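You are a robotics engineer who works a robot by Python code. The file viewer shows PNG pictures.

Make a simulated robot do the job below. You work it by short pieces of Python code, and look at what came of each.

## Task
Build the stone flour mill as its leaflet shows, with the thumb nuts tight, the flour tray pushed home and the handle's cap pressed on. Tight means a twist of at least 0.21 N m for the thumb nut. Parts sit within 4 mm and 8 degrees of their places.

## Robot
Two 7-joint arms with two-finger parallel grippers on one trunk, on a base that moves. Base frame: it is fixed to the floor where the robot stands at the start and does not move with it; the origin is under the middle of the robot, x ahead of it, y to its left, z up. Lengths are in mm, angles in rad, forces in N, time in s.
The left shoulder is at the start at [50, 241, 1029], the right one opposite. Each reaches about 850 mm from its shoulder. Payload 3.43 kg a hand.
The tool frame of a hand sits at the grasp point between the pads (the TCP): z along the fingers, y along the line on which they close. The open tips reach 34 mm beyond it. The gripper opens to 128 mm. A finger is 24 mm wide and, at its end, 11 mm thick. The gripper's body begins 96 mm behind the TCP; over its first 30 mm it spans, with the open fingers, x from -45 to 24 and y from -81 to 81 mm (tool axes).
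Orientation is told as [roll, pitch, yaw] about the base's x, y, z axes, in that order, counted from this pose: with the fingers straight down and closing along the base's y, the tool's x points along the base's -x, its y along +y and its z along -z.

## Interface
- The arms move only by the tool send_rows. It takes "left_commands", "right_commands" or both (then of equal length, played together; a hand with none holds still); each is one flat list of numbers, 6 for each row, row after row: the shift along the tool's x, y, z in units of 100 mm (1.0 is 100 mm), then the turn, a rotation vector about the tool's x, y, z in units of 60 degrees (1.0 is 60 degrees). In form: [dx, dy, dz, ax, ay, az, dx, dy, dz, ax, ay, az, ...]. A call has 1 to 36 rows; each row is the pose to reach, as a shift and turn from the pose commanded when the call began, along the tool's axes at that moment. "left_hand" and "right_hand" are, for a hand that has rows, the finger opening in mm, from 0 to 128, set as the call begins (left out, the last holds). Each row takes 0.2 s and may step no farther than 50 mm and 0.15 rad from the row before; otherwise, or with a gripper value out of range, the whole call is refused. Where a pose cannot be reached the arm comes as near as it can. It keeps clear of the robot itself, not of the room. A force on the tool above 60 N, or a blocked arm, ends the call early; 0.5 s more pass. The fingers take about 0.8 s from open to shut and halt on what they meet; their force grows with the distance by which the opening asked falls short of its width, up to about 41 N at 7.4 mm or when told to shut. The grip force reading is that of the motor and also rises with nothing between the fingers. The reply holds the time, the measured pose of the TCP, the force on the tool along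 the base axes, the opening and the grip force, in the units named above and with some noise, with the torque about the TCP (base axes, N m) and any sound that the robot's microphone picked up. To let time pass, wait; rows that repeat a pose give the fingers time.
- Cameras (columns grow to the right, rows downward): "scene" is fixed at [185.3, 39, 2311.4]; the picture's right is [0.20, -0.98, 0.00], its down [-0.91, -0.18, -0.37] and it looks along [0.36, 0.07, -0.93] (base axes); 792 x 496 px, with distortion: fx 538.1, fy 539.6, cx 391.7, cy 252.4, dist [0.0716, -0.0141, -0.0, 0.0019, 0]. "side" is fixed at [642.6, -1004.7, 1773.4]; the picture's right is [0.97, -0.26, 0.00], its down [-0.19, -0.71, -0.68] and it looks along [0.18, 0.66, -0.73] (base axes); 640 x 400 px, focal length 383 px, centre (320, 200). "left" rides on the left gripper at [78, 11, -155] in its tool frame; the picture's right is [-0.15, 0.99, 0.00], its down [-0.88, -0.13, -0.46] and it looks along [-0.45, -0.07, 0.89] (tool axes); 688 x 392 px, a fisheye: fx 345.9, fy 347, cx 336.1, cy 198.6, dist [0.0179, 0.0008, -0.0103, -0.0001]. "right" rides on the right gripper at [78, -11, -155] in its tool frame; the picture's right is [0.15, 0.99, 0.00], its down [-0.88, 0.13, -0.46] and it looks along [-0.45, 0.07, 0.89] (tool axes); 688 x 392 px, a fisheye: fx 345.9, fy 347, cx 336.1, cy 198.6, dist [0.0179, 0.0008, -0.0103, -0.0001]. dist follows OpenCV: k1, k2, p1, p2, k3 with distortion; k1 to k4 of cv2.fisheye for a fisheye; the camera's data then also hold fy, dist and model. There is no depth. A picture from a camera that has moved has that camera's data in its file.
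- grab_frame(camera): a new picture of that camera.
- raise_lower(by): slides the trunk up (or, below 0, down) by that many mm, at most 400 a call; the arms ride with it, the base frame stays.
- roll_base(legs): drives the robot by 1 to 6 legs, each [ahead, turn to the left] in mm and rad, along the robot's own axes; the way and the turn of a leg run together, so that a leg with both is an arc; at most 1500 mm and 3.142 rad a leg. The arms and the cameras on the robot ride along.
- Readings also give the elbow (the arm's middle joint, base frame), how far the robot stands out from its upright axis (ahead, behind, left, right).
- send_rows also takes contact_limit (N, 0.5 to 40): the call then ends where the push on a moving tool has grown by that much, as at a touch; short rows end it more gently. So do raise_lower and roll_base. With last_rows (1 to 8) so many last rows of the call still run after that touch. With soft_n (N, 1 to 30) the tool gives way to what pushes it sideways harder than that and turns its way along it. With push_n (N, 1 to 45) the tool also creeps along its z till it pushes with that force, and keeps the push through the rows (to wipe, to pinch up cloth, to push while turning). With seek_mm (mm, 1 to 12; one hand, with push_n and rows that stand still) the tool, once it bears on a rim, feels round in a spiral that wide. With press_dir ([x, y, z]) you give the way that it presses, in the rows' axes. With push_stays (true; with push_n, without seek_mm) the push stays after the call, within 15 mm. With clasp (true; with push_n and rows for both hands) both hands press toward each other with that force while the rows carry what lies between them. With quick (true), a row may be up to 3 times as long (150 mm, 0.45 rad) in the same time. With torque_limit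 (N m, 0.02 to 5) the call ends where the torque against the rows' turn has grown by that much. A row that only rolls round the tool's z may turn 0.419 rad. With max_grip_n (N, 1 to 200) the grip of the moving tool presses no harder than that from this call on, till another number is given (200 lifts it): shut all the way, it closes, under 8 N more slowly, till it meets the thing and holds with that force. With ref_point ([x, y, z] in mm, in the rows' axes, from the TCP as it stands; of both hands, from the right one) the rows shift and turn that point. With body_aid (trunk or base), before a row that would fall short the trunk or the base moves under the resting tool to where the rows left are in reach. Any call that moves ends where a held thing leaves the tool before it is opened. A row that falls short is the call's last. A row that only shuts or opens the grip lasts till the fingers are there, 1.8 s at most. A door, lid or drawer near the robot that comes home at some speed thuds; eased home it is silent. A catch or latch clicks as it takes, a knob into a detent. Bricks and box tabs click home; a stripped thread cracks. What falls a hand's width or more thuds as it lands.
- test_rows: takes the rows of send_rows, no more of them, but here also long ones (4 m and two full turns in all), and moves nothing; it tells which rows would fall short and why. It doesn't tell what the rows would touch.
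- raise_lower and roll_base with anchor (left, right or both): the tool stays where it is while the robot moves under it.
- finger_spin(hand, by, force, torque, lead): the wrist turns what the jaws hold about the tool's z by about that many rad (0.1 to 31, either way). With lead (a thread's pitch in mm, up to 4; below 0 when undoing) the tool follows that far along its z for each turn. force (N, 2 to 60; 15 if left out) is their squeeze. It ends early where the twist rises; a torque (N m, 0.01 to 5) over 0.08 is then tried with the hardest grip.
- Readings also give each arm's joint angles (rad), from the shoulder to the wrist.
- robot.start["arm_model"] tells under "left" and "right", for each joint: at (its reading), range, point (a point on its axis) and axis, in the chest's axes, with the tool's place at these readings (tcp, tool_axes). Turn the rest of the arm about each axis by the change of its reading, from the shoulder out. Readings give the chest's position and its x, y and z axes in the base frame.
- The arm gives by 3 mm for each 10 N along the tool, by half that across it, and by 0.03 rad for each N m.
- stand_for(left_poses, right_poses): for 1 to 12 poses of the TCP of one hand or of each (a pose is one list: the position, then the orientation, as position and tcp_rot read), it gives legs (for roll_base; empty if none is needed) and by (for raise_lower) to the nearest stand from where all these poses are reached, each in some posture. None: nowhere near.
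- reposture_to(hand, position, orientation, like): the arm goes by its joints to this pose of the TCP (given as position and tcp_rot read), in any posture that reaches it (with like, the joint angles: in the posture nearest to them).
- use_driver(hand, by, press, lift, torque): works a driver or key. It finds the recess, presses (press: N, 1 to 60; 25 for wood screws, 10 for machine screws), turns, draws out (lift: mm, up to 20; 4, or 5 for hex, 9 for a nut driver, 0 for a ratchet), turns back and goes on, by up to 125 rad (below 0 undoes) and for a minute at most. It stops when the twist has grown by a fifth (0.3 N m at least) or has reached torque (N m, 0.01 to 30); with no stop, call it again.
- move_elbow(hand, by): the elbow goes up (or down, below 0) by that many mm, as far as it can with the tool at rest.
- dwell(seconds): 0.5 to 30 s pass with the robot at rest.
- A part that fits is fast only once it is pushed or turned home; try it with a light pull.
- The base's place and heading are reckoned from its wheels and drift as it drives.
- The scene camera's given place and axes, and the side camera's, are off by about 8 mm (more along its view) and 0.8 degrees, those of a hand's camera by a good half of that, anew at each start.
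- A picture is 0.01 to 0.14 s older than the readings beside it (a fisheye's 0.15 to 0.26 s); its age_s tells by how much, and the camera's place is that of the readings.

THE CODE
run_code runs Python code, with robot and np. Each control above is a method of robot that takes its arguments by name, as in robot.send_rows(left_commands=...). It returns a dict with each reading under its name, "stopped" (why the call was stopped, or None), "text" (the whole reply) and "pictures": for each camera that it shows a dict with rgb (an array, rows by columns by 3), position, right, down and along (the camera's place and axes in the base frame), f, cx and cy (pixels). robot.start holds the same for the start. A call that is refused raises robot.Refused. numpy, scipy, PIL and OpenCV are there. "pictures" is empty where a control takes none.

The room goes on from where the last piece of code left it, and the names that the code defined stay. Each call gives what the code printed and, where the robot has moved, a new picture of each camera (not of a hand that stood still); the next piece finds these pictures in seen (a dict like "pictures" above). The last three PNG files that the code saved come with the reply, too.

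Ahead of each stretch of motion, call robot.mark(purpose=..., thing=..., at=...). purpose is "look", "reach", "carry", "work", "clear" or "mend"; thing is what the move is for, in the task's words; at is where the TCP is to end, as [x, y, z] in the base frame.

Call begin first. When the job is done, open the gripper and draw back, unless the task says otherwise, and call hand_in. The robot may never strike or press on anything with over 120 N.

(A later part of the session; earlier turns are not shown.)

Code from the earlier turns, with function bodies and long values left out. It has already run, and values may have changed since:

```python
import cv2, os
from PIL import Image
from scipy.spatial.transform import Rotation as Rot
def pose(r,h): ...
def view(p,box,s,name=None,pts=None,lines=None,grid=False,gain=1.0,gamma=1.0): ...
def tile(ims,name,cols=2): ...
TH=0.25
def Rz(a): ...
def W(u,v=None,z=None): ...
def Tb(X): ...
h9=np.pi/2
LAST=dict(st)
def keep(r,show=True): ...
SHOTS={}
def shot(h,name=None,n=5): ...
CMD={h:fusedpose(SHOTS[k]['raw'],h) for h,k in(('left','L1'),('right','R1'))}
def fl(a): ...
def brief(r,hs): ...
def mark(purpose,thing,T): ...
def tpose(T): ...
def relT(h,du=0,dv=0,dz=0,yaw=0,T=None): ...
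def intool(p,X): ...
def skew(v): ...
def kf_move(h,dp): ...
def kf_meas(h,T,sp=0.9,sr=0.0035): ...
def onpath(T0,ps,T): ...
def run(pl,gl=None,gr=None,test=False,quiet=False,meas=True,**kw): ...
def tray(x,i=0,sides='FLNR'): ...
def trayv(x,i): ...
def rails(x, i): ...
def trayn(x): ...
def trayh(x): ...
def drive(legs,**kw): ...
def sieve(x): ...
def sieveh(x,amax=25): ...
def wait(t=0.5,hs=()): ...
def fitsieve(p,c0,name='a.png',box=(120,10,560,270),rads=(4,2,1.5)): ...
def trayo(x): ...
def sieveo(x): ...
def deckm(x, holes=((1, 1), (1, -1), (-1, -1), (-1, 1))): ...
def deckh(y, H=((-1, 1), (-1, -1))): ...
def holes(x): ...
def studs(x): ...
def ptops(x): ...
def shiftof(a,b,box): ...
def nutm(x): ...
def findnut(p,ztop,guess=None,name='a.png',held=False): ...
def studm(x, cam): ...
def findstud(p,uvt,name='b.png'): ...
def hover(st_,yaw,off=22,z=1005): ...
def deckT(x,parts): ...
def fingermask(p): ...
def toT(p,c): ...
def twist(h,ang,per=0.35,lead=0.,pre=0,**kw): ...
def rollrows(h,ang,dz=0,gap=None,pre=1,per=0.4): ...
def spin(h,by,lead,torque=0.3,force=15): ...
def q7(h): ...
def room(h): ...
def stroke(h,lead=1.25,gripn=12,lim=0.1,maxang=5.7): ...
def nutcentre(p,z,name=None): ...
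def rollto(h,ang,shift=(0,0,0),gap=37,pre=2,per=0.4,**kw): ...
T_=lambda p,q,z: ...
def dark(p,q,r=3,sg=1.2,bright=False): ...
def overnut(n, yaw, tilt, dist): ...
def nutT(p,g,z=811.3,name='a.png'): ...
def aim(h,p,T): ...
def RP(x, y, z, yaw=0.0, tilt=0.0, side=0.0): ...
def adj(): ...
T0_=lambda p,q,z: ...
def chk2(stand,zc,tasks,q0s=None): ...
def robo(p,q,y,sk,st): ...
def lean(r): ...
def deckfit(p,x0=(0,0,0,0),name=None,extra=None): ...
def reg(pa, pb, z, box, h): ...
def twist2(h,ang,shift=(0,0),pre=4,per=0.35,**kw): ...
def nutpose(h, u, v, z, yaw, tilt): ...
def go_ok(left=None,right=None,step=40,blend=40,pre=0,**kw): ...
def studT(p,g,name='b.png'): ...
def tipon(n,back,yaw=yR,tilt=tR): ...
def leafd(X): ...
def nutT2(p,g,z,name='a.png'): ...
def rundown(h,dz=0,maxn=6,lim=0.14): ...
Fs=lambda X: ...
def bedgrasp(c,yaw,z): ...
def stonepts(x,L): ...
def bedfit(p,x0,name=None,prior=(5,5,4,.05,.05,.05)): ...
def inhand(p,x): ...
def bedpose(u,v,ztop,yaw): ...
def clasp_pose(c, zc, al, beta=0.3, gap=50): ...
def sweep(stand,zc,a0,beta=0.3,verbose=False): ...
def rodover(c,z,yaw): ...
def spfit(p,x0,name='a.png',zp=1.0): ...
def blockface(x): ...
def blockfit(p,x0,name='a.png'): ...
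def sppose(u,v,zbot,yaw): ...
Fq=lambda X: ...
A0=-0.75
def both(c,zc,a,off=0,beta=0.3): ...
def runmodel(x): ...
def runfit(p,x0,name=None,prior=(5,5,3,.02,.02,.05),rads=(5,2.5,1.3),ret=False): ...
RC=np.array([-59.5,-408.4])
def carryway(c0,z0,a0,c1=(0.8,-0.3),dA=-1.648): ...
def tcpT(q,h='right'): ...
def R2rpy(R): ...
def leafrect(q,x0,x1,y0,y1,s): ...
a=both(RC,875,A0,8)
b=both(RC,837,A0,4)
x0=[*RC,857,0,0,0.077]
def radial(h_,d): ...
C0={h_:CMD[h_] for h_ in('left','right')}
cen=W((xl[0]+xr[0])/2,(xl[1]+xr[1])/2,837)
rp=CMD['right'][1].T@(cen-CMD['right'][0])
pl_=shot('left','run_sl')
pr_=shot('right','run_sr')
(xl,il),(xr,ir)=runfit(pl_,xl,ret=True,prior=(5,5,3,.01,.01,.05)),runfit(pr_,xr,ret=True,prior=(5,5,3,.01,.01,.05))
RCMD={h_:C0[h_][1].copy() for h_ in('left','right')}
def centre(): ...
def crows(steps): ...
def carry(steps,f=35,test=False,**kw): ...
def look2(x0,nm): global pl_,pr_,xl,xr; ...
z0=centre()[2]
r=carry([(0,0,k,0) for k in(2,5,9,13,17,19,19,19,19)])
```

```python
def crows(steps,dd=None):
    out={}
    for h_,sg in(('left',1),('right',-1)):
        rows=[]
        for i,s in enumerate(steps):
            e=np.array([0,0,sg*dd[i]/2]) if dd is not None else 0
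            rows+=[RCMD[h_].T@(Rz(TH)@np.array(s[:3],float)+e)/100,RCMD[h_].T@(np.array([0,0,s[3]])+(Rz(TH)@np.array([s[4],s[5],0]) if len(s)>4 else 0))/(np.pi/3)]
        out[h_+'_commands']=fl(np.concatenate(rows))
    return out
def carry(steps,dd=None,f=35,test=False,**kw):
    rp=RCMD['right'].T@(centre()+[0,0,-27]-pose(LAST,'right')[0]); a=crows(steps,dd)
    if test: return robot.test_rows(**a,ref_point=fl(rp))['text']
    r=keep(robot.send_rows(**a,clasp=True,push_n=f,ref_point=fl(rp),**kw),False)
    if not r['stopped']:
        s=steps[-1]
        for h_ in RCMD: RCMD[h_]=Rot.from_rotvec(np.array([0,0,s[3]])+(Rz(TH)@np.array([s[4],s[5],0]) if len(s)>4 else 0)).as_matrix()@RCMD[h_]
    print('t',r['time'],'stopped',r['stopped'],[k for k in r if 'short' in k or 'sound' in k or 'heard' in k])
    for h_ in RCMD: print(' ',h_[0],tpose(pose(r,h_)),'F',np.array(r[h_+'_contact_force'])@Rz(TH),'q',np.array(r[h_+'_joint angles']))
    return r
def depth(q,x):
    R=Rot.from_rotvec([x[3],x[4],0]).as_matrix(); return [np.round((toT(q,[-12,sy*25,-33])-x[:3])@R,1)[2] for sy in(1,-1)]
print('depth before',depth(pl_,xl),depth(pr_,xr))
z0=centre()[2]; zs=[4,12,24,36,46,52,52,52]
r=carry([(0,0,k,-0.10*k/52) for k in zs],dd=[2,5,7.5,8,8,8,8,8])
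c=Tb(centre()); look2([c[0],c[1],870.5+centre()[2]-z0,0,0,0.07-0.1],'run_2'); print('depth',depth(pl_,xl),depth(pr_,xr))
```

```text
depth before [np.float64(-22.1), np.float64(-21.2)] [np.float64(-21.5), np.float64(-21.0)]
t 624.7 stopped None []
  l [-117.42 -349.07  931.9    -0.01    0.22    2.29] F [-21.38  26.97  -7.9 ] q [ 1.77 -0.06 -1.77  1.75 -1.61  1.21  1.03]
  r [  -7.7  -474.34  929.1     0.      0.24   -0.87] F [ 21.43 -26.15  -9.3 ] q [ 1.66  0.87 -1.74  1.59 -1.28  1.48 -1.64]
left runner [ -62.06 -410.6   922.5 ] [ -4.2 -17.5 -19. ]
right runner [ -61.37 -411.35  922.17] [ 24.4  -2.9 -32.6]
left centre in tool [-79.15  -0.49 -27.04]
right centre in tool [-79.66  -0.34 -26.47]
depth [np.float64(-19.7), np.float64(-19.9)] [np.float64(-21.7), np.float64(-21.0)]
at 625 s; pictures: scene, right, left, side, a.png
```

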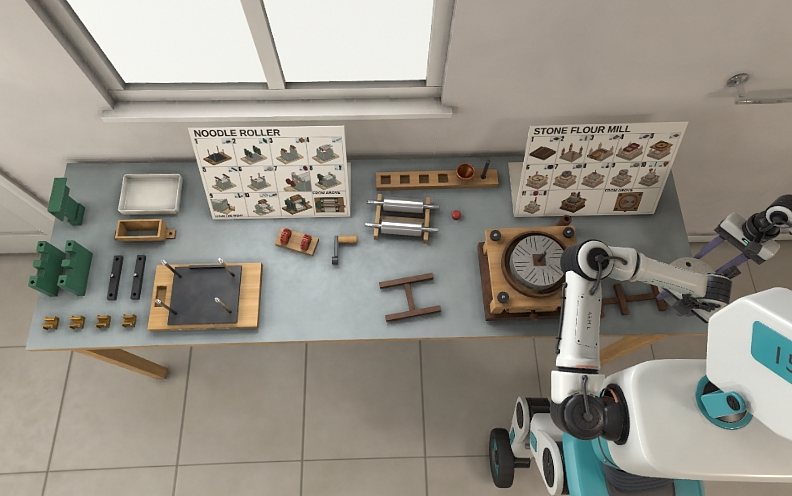

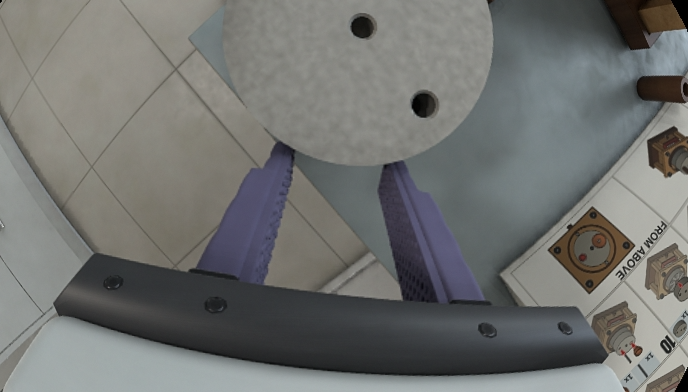

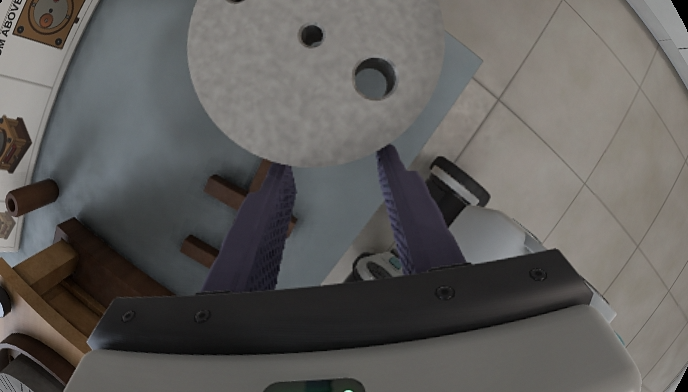

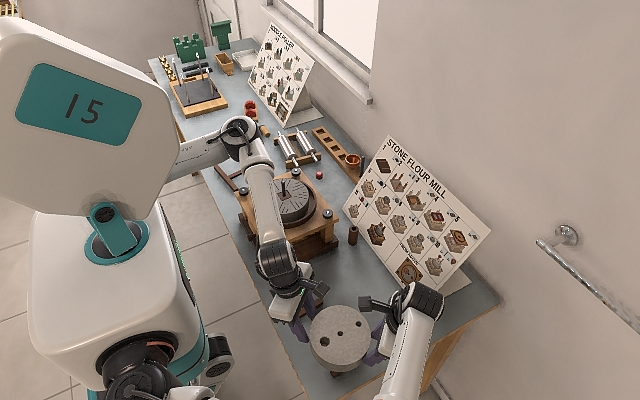

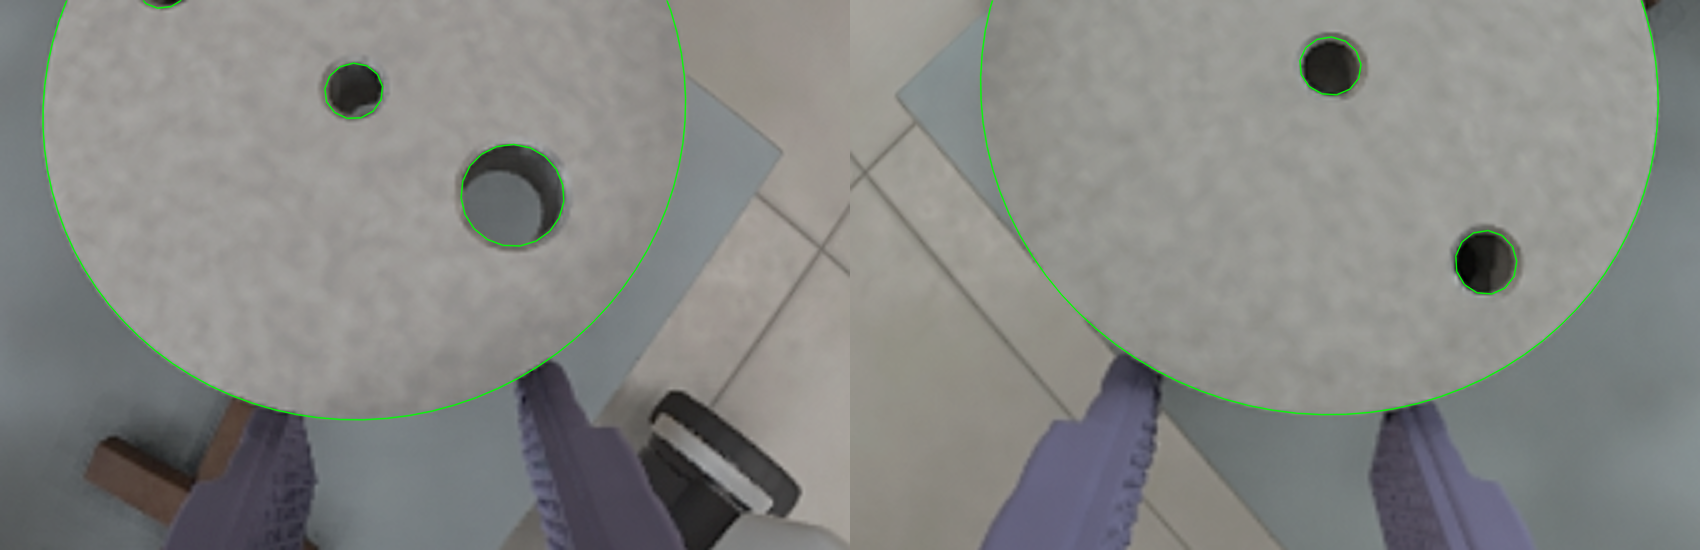

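```python
from scipy.interpolate import PchipInterpolator
c0=(xl[:3]+xr[:3])/2; yaw0=(xl[5]+xr[5])/2; D_=np.array([0.8-c0[0],-0.3-c0[1],1090-c0[2],-h9-0.003-yaw0]); print(D_)
K=np.array([[0,0,0,0],[0.04,0.04,0.55,0.12],[0.3,0.3,0.95,0.38],[0.7,0.7,1,0.75],[1,1,1,1]])*D_; sK=np.concatenate([[0],np.cumsum(np.linalg.norm(np.diff(K[:,:3],axis=0),axis=1))]); sK/=sK[-1]
n=26; t=np.linspace(0,1,n+1)[1:]; s=t-np.sin(2*np.pi*t)/(2*np.pi)*0.6
steps=[tuple(x) for x in PchipInterpolator(sK,K)(s)]; steps+=[steps[-1]]*3
print(np.round(np.array(steps)[::3]+[*c0,yaw0],2)); print('max step',np.abs(np.diff(np.array(steps),axis=0)).max(0))
dd=list(np.minimum(np.arange(1,len(steps)+1)/4,1)*-1.5)
t_=carry(steps,dd,test=True); print(t_)
if 'every row is in reach' in t_:
    r=carry(steps,dd)
    c=Tb(centre()); look2([c[0],c[1],c[2]-8.3,0,0,-h9],'run_3'); print('depth',depth(pl_,xl),depth(pr_,xr))
```

```text
[ 62.51 410.68 167.67  -1.55]
[[ -61.69 -410.81  931.67   -0.04]
 [ -61.19 -407.55  965.5    -0.09]
 [ -59.4  -395.78 1011.39   -0.2 ]
 [ -51.52 -344.04 1061.78   -0.42]
 [ -37.96 -254.95 1084.66   -0.73]
 [ -24.03 -163.44 1089.48   -1.05]
 [ -12.64  -88.58 1090.     -1.3 ]
 [  -5.    -38.4  1090.     -1.46]
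 [  -0.4    -8.2  1090.     -1.55]
 [   0.8    -0.3  1090.     -1.57]]
max step [ 4.7  30.9  17.45  0.11]
every row is in reach
t 631.0 stopped None ['heard']
  l [  -2.92   19.25 1108.1    -0.02    0.4     0.74] F [23.11 20.08  6.6 ] q [ 1.69  0.82 -1.25  1.41 -1.11  2.   -1.56]
  r [ -38.67   -8.38 1104.4    -0.02    0.39   -2.4 ] F [-23.   -18.75  -7.  ] q [ 2.1  -0.25 -1.66  1.25 -1.25  1.22  0.72]
left runner [ -20.99    3.07 1096.  ] [   52.1     6.6 -1548.5]
right runner [ -18.8     5.59 1100.36] [    6.     33.3 -1369.2]
left centre in tool [-18.18   0.41 -20.71]
right centre in tool [-20.23   3.77 -12.42]
depth [np.float64(-15.2), np.float64(-12.3)] [np.float64(-22.0), np.float64(-22.4)]
at 631 s; pictures: scene, right, left, side, a.png
```

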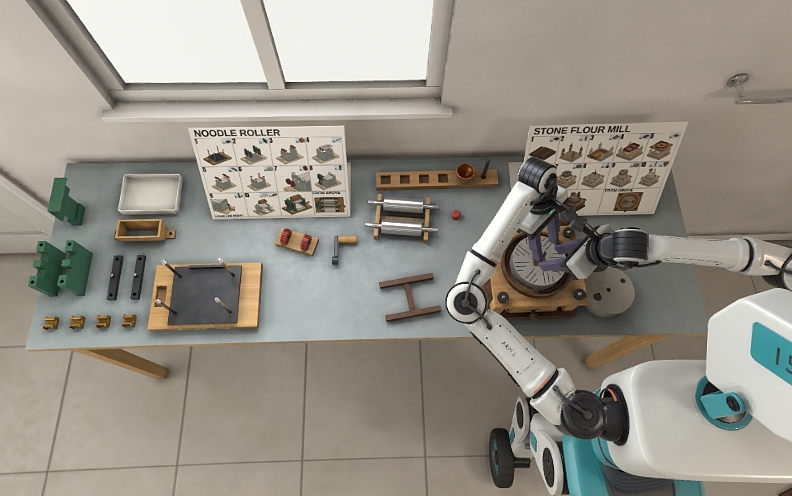

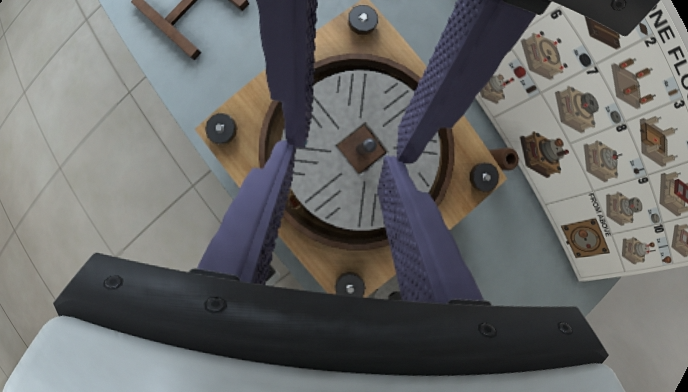

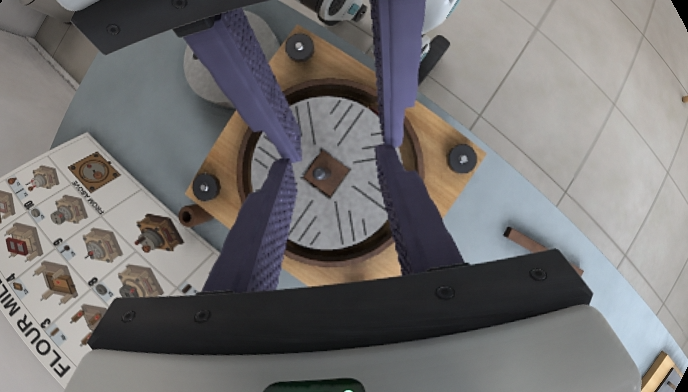

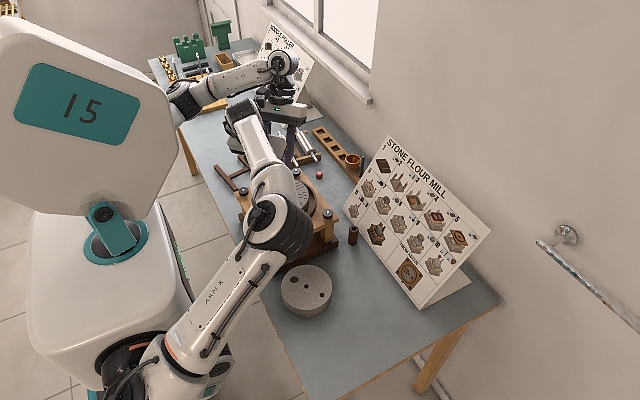

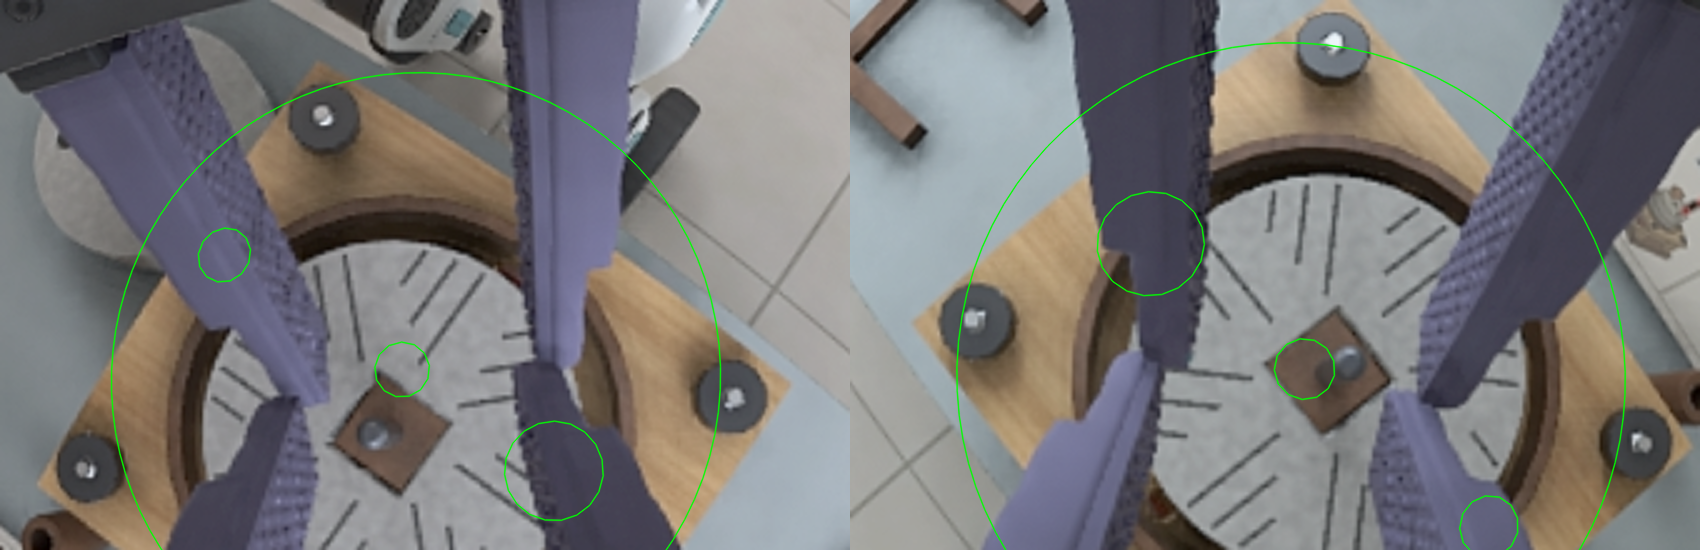

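```python
print(r['text'])
s=shot('scene','s_f'); d=shot('side','d_f')
tile([view(SHOTS['s3'],(470,200,720,345),3.2),view(s,(470,200,720,345),3.2)],'a.png',cols=1)
view(d,(230,160,380,340),6,'b.png',gamma=0.8)
```

```text
time: 631.0
left_position: [751.7, -215.1, 1108.1]
left_tcp_rot: [-0.018, 0.402, 1.042]
left_contact_force: [16.0, 26.1, 6.6]
left_mean force: [10.28, 20.55, 5.63]
left_torque: [-3.16, 1.52, -0.33]
left_finger_gap: 50.1
left_grip_force: 0.1
left_joint angles: [1.688, 0.822, -1.251, 1.414, -1.112, 2.0, -1.56]
left_elbow: [529.7, -55.6, 1204.1]
right_position: [725.9, -252.2, 1104.4]
right_tcp_rot: [-0.022, 0.391, -2.095]
right_contact_force: [-16.3, -24.8, -7.0]
right_mean force: [-10.09, -20.44, -5.21]
right_torque: [3.05, -1.39, 0.23]
right_finger_gap: 50.2
right_grip_force: 1.1
right_joint angles: [2.105, -0.246, -1.658, 1.255, -1.248, 1.222, 0.719]
right_elbow: [713.4, -629.9, 1322.6]
left joints allow a turn about the tool's z of: [1.396, -4.712]
right joints allow a turn about the tool's z of: [2.443, -3.665]
trunk travel left (down, up): [-343.0, 58.0]
robot x, y, heading: [384.0, -565.1, 0.258]
stands out: [565.0, 280.0, 524.0, 303.0]
chest position: [381.9, -566.9, 1171.9]
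chest axes: [[0.9674, 0.2531, 0.0], [-0.2531, 0.9674, 0.0001], [0.0, -0.0001, 1.0]]
heard: thud, thud
stops so far: 3
at 631 s; pictures: a.png, b.png
```

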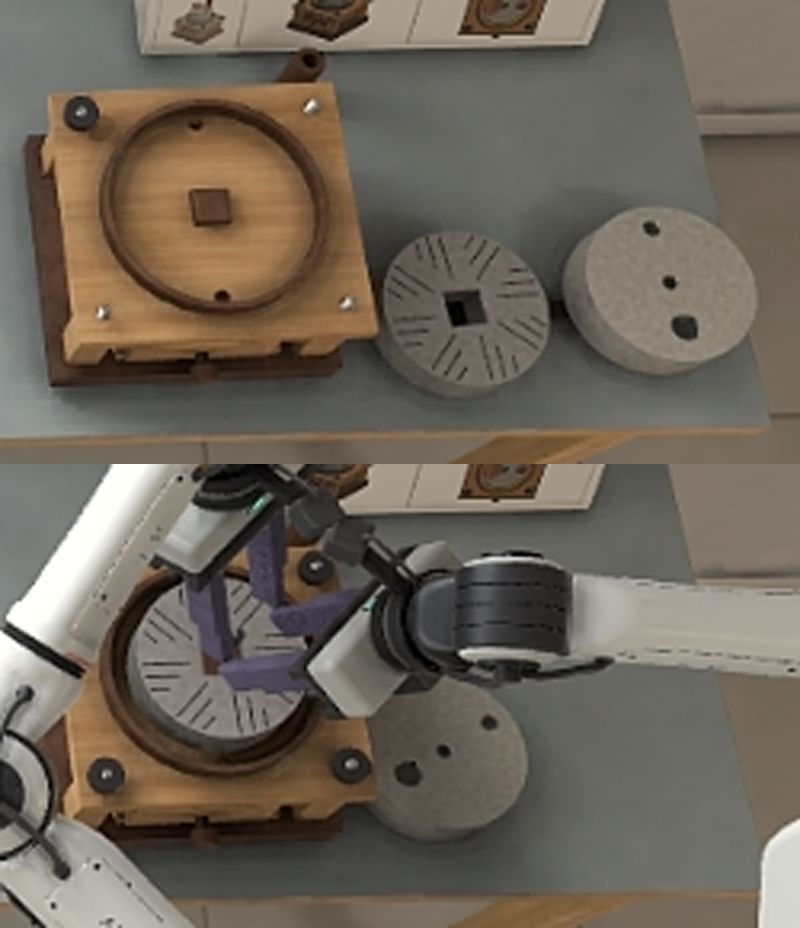

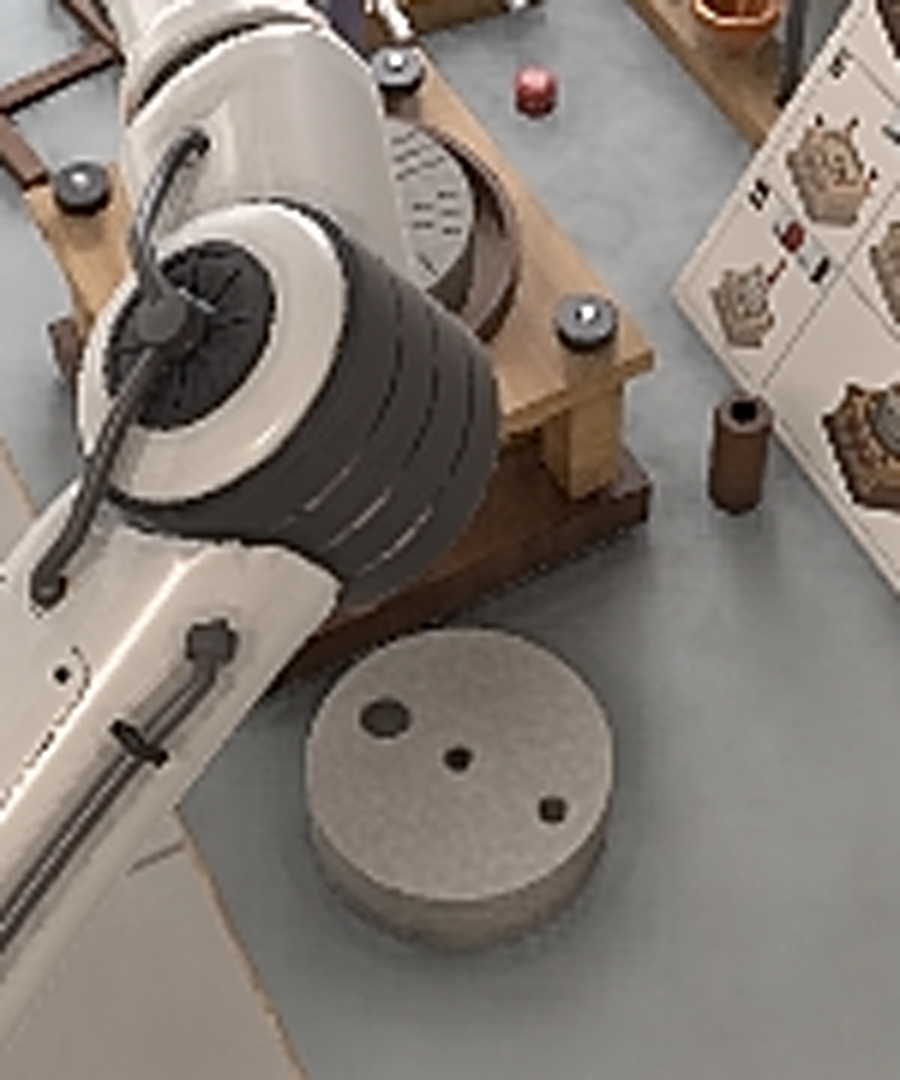

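```python
view(s,(400,120,792,496),3,'a.png',gamma=0.7)
view(d,(180,180,640,400),3,'b.png',gamma=0.7)
pl_=shot('left','f_l'); pr_=shot('right','f_r')
tile([view(pl_,(0,0,688,300),2,gamma=0.7),view(pr_,(0,0,688,300),2,gamma=0.7)],'c.png',cols=1)
```

```text
at 631 s; pictures: a.png, b.png, c.png
```

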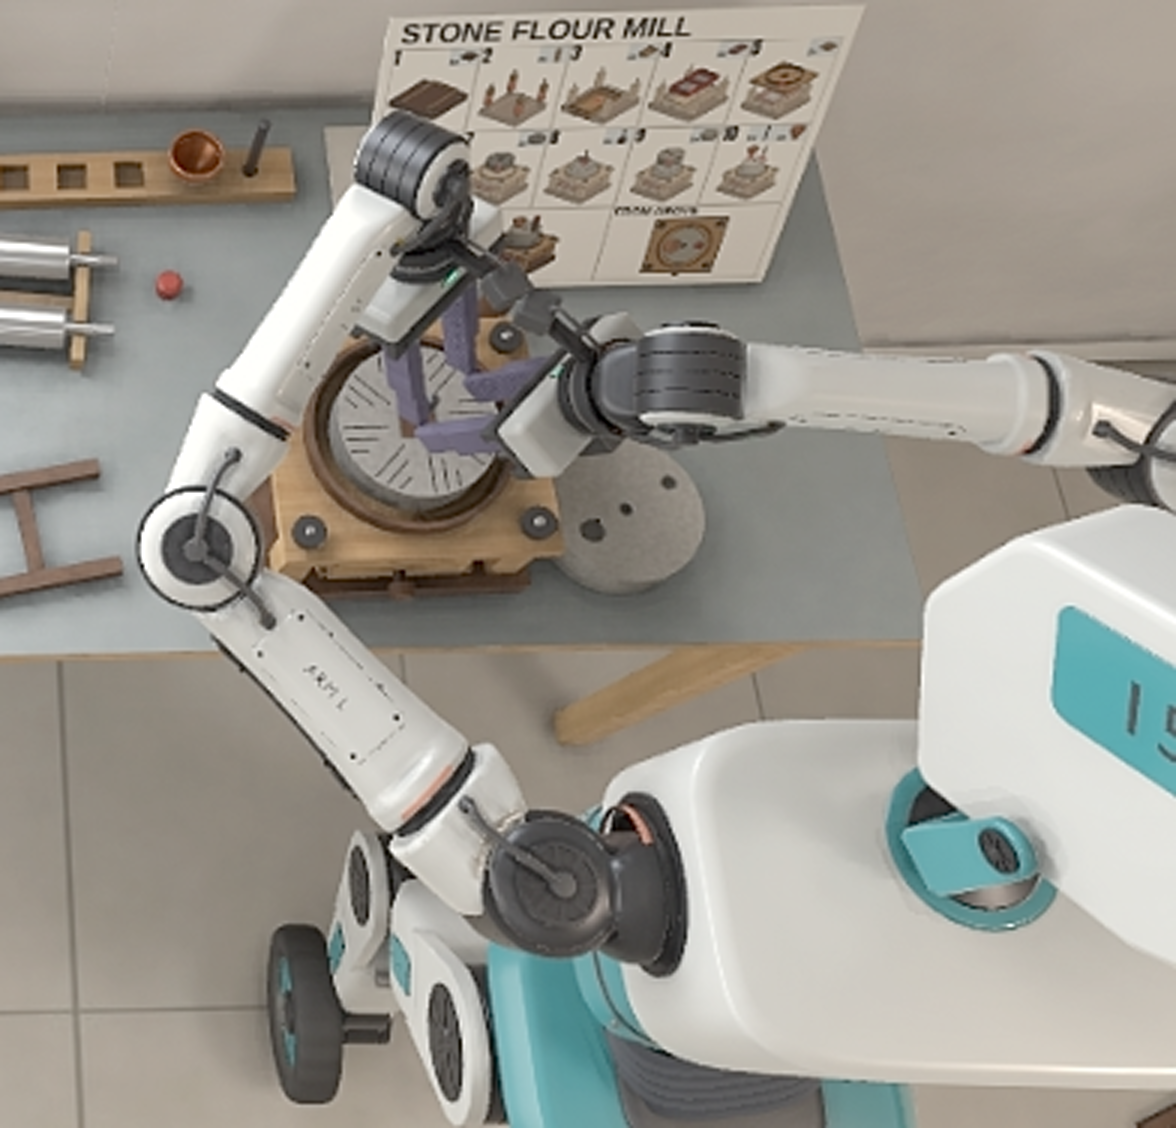

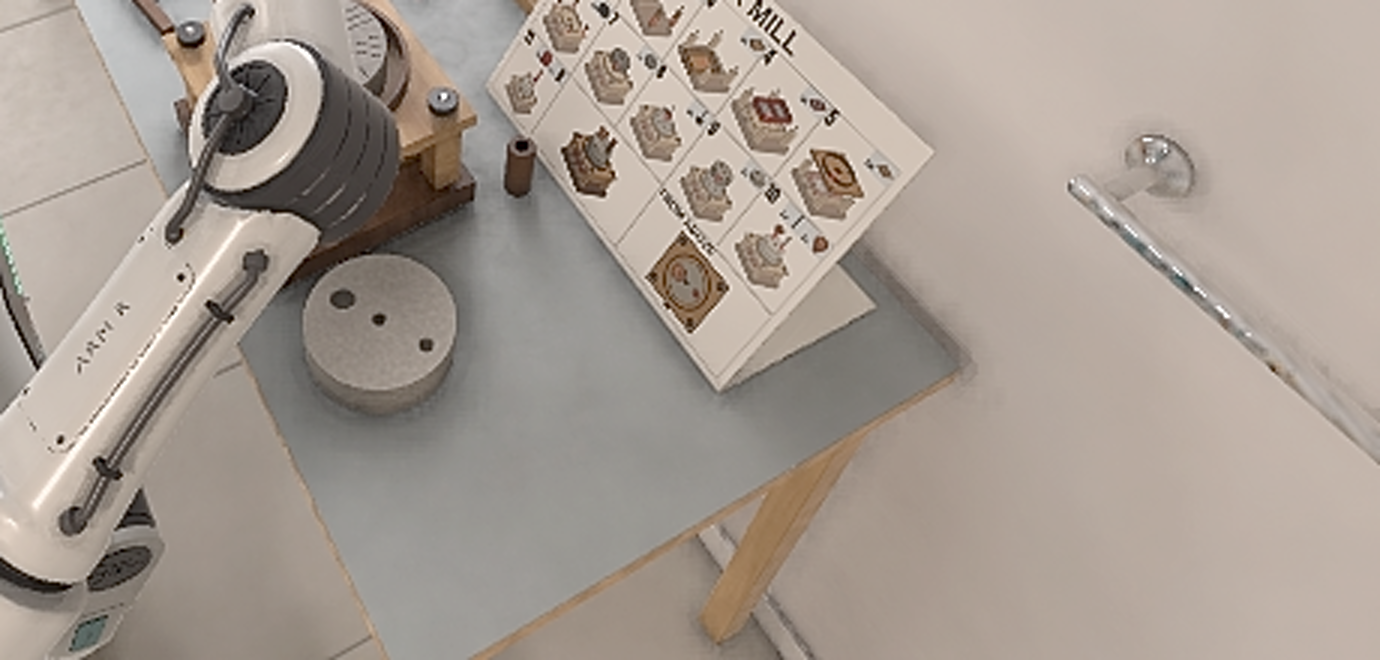

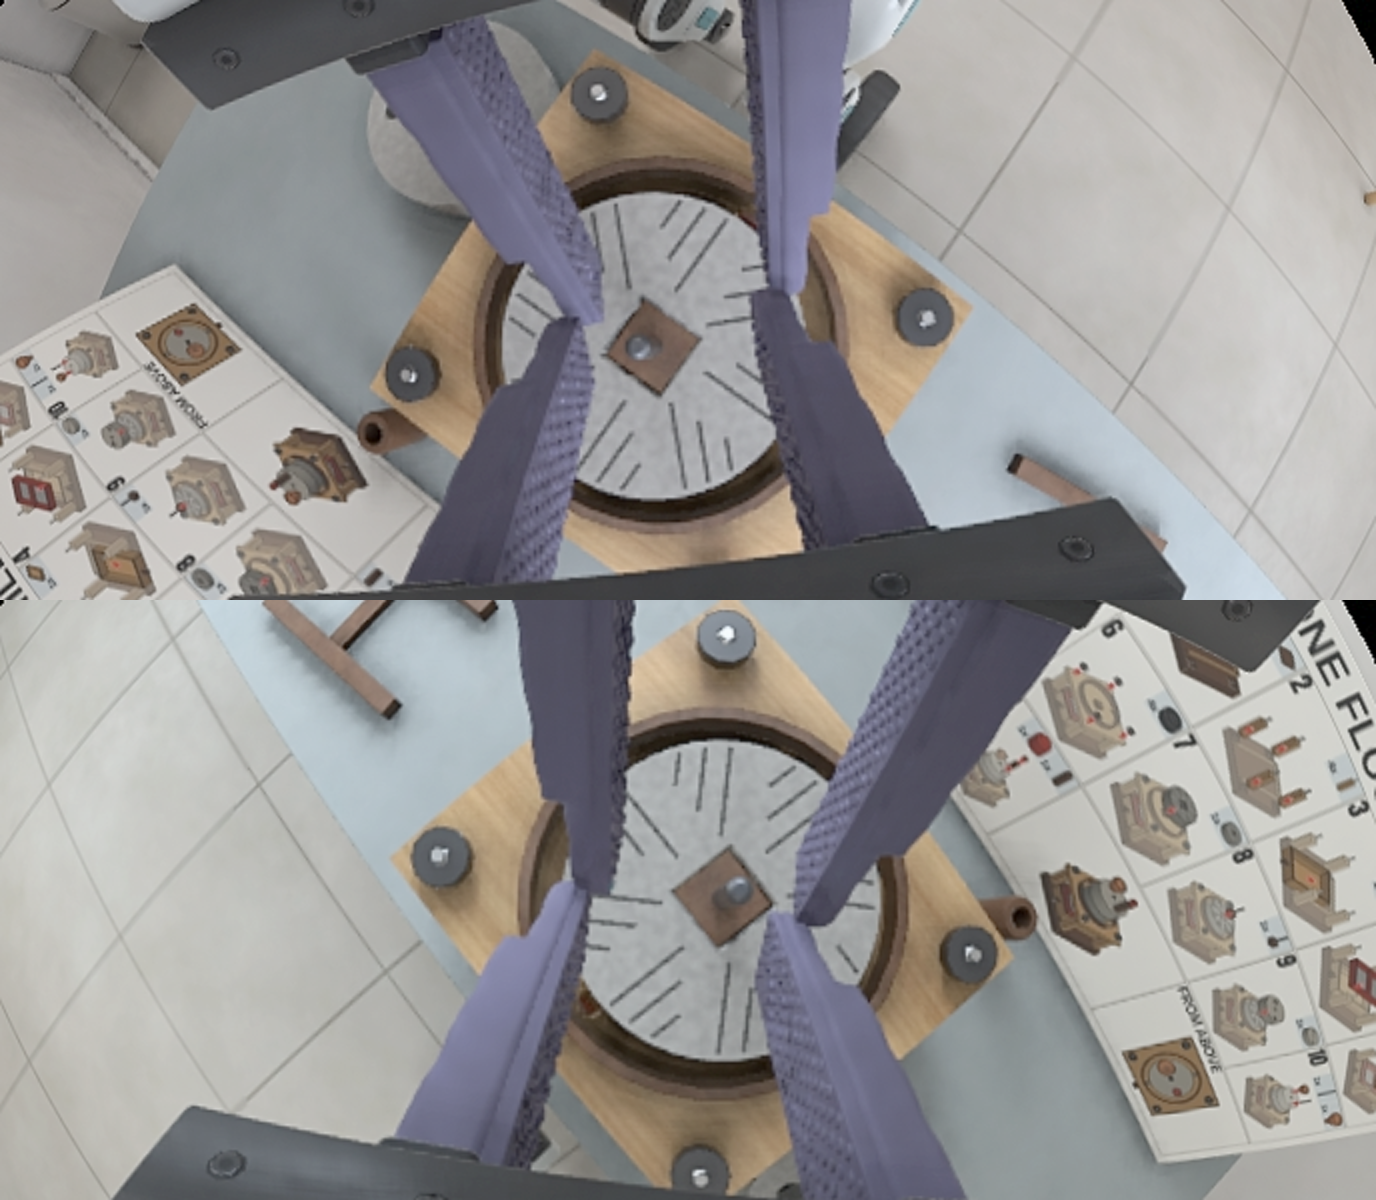

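```python
import inspect
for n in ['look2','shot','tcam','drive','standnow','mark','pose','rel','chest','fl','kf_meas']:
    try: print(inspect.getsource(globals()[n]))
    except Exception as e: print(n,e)
print(LAST['text'][-2500:])
s=robot.grab_frame(camera='scene'); d=robot.grab_frame(camera='side')
print(s.keys())
ps=s['pictures']['scene']; pd=d['pictures']['side']
Image.fromarray(cv2.resize(ps['rgb'],None,fx=2,fy=2,interpolation=cv2.INTER_CUBIC)).save('a.png')
Image.fromarray(cv2.resize(pd['rgb'],None,fx=2.4,fy=2.4,interpolation=cv2.INTER_CUBIC)).save('b.png')
```

```text
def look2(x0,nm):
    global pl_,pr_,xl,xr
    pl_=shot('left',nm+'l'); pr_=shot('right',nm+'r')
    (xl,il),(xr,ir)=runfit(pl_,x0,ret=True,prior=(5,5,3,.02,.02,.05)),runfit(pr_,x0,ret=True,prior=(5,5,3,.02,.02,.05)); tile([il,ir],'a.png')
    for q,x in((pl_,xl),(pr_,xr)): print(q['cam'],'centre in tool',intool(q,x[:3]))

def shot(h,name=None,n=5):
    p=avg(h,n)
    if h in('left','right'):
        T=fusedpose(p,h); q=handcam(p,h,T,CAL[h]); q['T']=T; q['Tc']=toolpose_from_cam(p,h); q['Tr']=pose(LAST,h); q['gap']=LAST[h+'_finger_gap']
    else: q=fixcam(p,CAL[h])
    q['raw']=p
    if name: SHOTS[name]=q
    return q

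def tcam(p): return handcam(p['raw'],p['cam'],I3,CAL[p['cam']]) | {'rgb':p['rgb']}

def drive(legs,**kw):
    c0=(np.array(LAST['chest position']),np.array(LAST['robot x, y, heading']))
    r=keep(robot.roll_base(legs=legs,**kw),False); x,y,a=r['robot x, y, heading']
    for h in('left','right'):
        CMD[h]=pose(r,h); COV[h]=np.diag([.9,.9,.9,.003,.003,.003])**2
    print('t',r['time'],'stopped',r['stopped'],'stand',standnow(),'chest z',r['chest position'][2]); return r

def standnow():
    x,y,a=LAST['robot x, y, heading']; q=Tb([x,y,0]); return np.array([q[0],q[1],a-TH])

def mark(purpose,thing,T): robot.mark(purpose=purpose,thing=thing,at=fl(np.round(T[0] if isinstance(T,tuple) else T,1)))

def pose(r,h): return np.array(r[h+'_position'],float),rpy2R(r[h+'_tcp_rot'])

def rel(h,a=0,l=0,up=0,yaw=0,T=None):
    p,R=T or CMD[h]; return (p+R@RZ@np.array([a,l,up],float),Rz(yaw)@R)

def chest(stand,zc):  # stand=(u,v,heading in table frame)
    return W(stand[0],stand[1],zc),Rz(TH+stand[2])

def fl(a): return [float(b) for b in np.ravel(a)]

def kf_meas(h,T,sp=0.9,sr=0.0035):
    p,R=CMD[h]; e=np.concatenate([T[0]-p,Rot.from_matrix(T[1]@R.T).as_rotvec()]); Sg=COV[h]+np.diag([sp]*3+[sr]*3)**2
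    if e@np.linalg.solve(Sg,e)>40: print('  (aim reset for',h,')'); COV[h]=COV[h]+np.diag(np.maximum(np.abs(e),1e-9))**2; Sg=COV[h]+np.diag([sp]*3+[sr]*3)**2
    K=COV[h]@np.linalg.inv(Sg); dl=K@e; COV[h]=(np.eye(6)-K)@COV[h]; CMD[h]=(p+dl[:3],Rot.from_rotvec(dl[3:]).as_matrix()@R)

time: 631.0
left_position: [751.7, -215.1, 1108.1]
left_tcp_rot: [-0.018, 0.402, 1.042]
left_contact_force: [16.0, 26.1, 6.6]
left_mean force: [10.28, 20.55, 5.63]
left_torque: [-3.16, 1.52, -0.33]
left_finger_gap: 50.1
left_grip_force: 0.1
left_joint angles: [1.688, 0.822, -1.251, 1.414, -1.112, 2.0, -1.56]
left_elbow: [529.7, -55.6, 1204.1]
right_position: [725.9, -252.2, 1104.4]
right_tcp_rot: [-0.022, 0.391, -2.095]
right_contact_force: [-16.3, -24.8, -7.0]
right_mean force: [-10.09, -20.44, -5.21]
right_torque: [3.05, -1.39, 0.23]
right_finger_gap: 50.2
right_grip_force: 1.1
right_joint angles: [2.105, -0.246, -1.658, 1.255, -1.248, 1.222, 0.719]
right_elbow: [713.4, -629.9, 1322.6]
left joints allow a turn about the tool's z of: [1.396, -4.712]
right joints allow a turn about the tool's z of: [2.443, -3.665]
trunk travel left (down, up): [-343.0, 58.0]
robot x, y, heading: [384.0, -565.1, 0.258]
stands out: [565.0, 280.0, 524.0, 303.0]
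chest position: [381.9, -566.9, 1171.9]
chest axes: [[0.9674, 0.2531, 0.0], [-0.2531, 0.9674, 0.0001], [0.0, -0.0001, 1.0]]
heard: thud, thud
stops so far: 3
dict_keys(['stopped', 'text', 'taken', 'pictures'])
at 631 s; pictures: a.png, b.png
```

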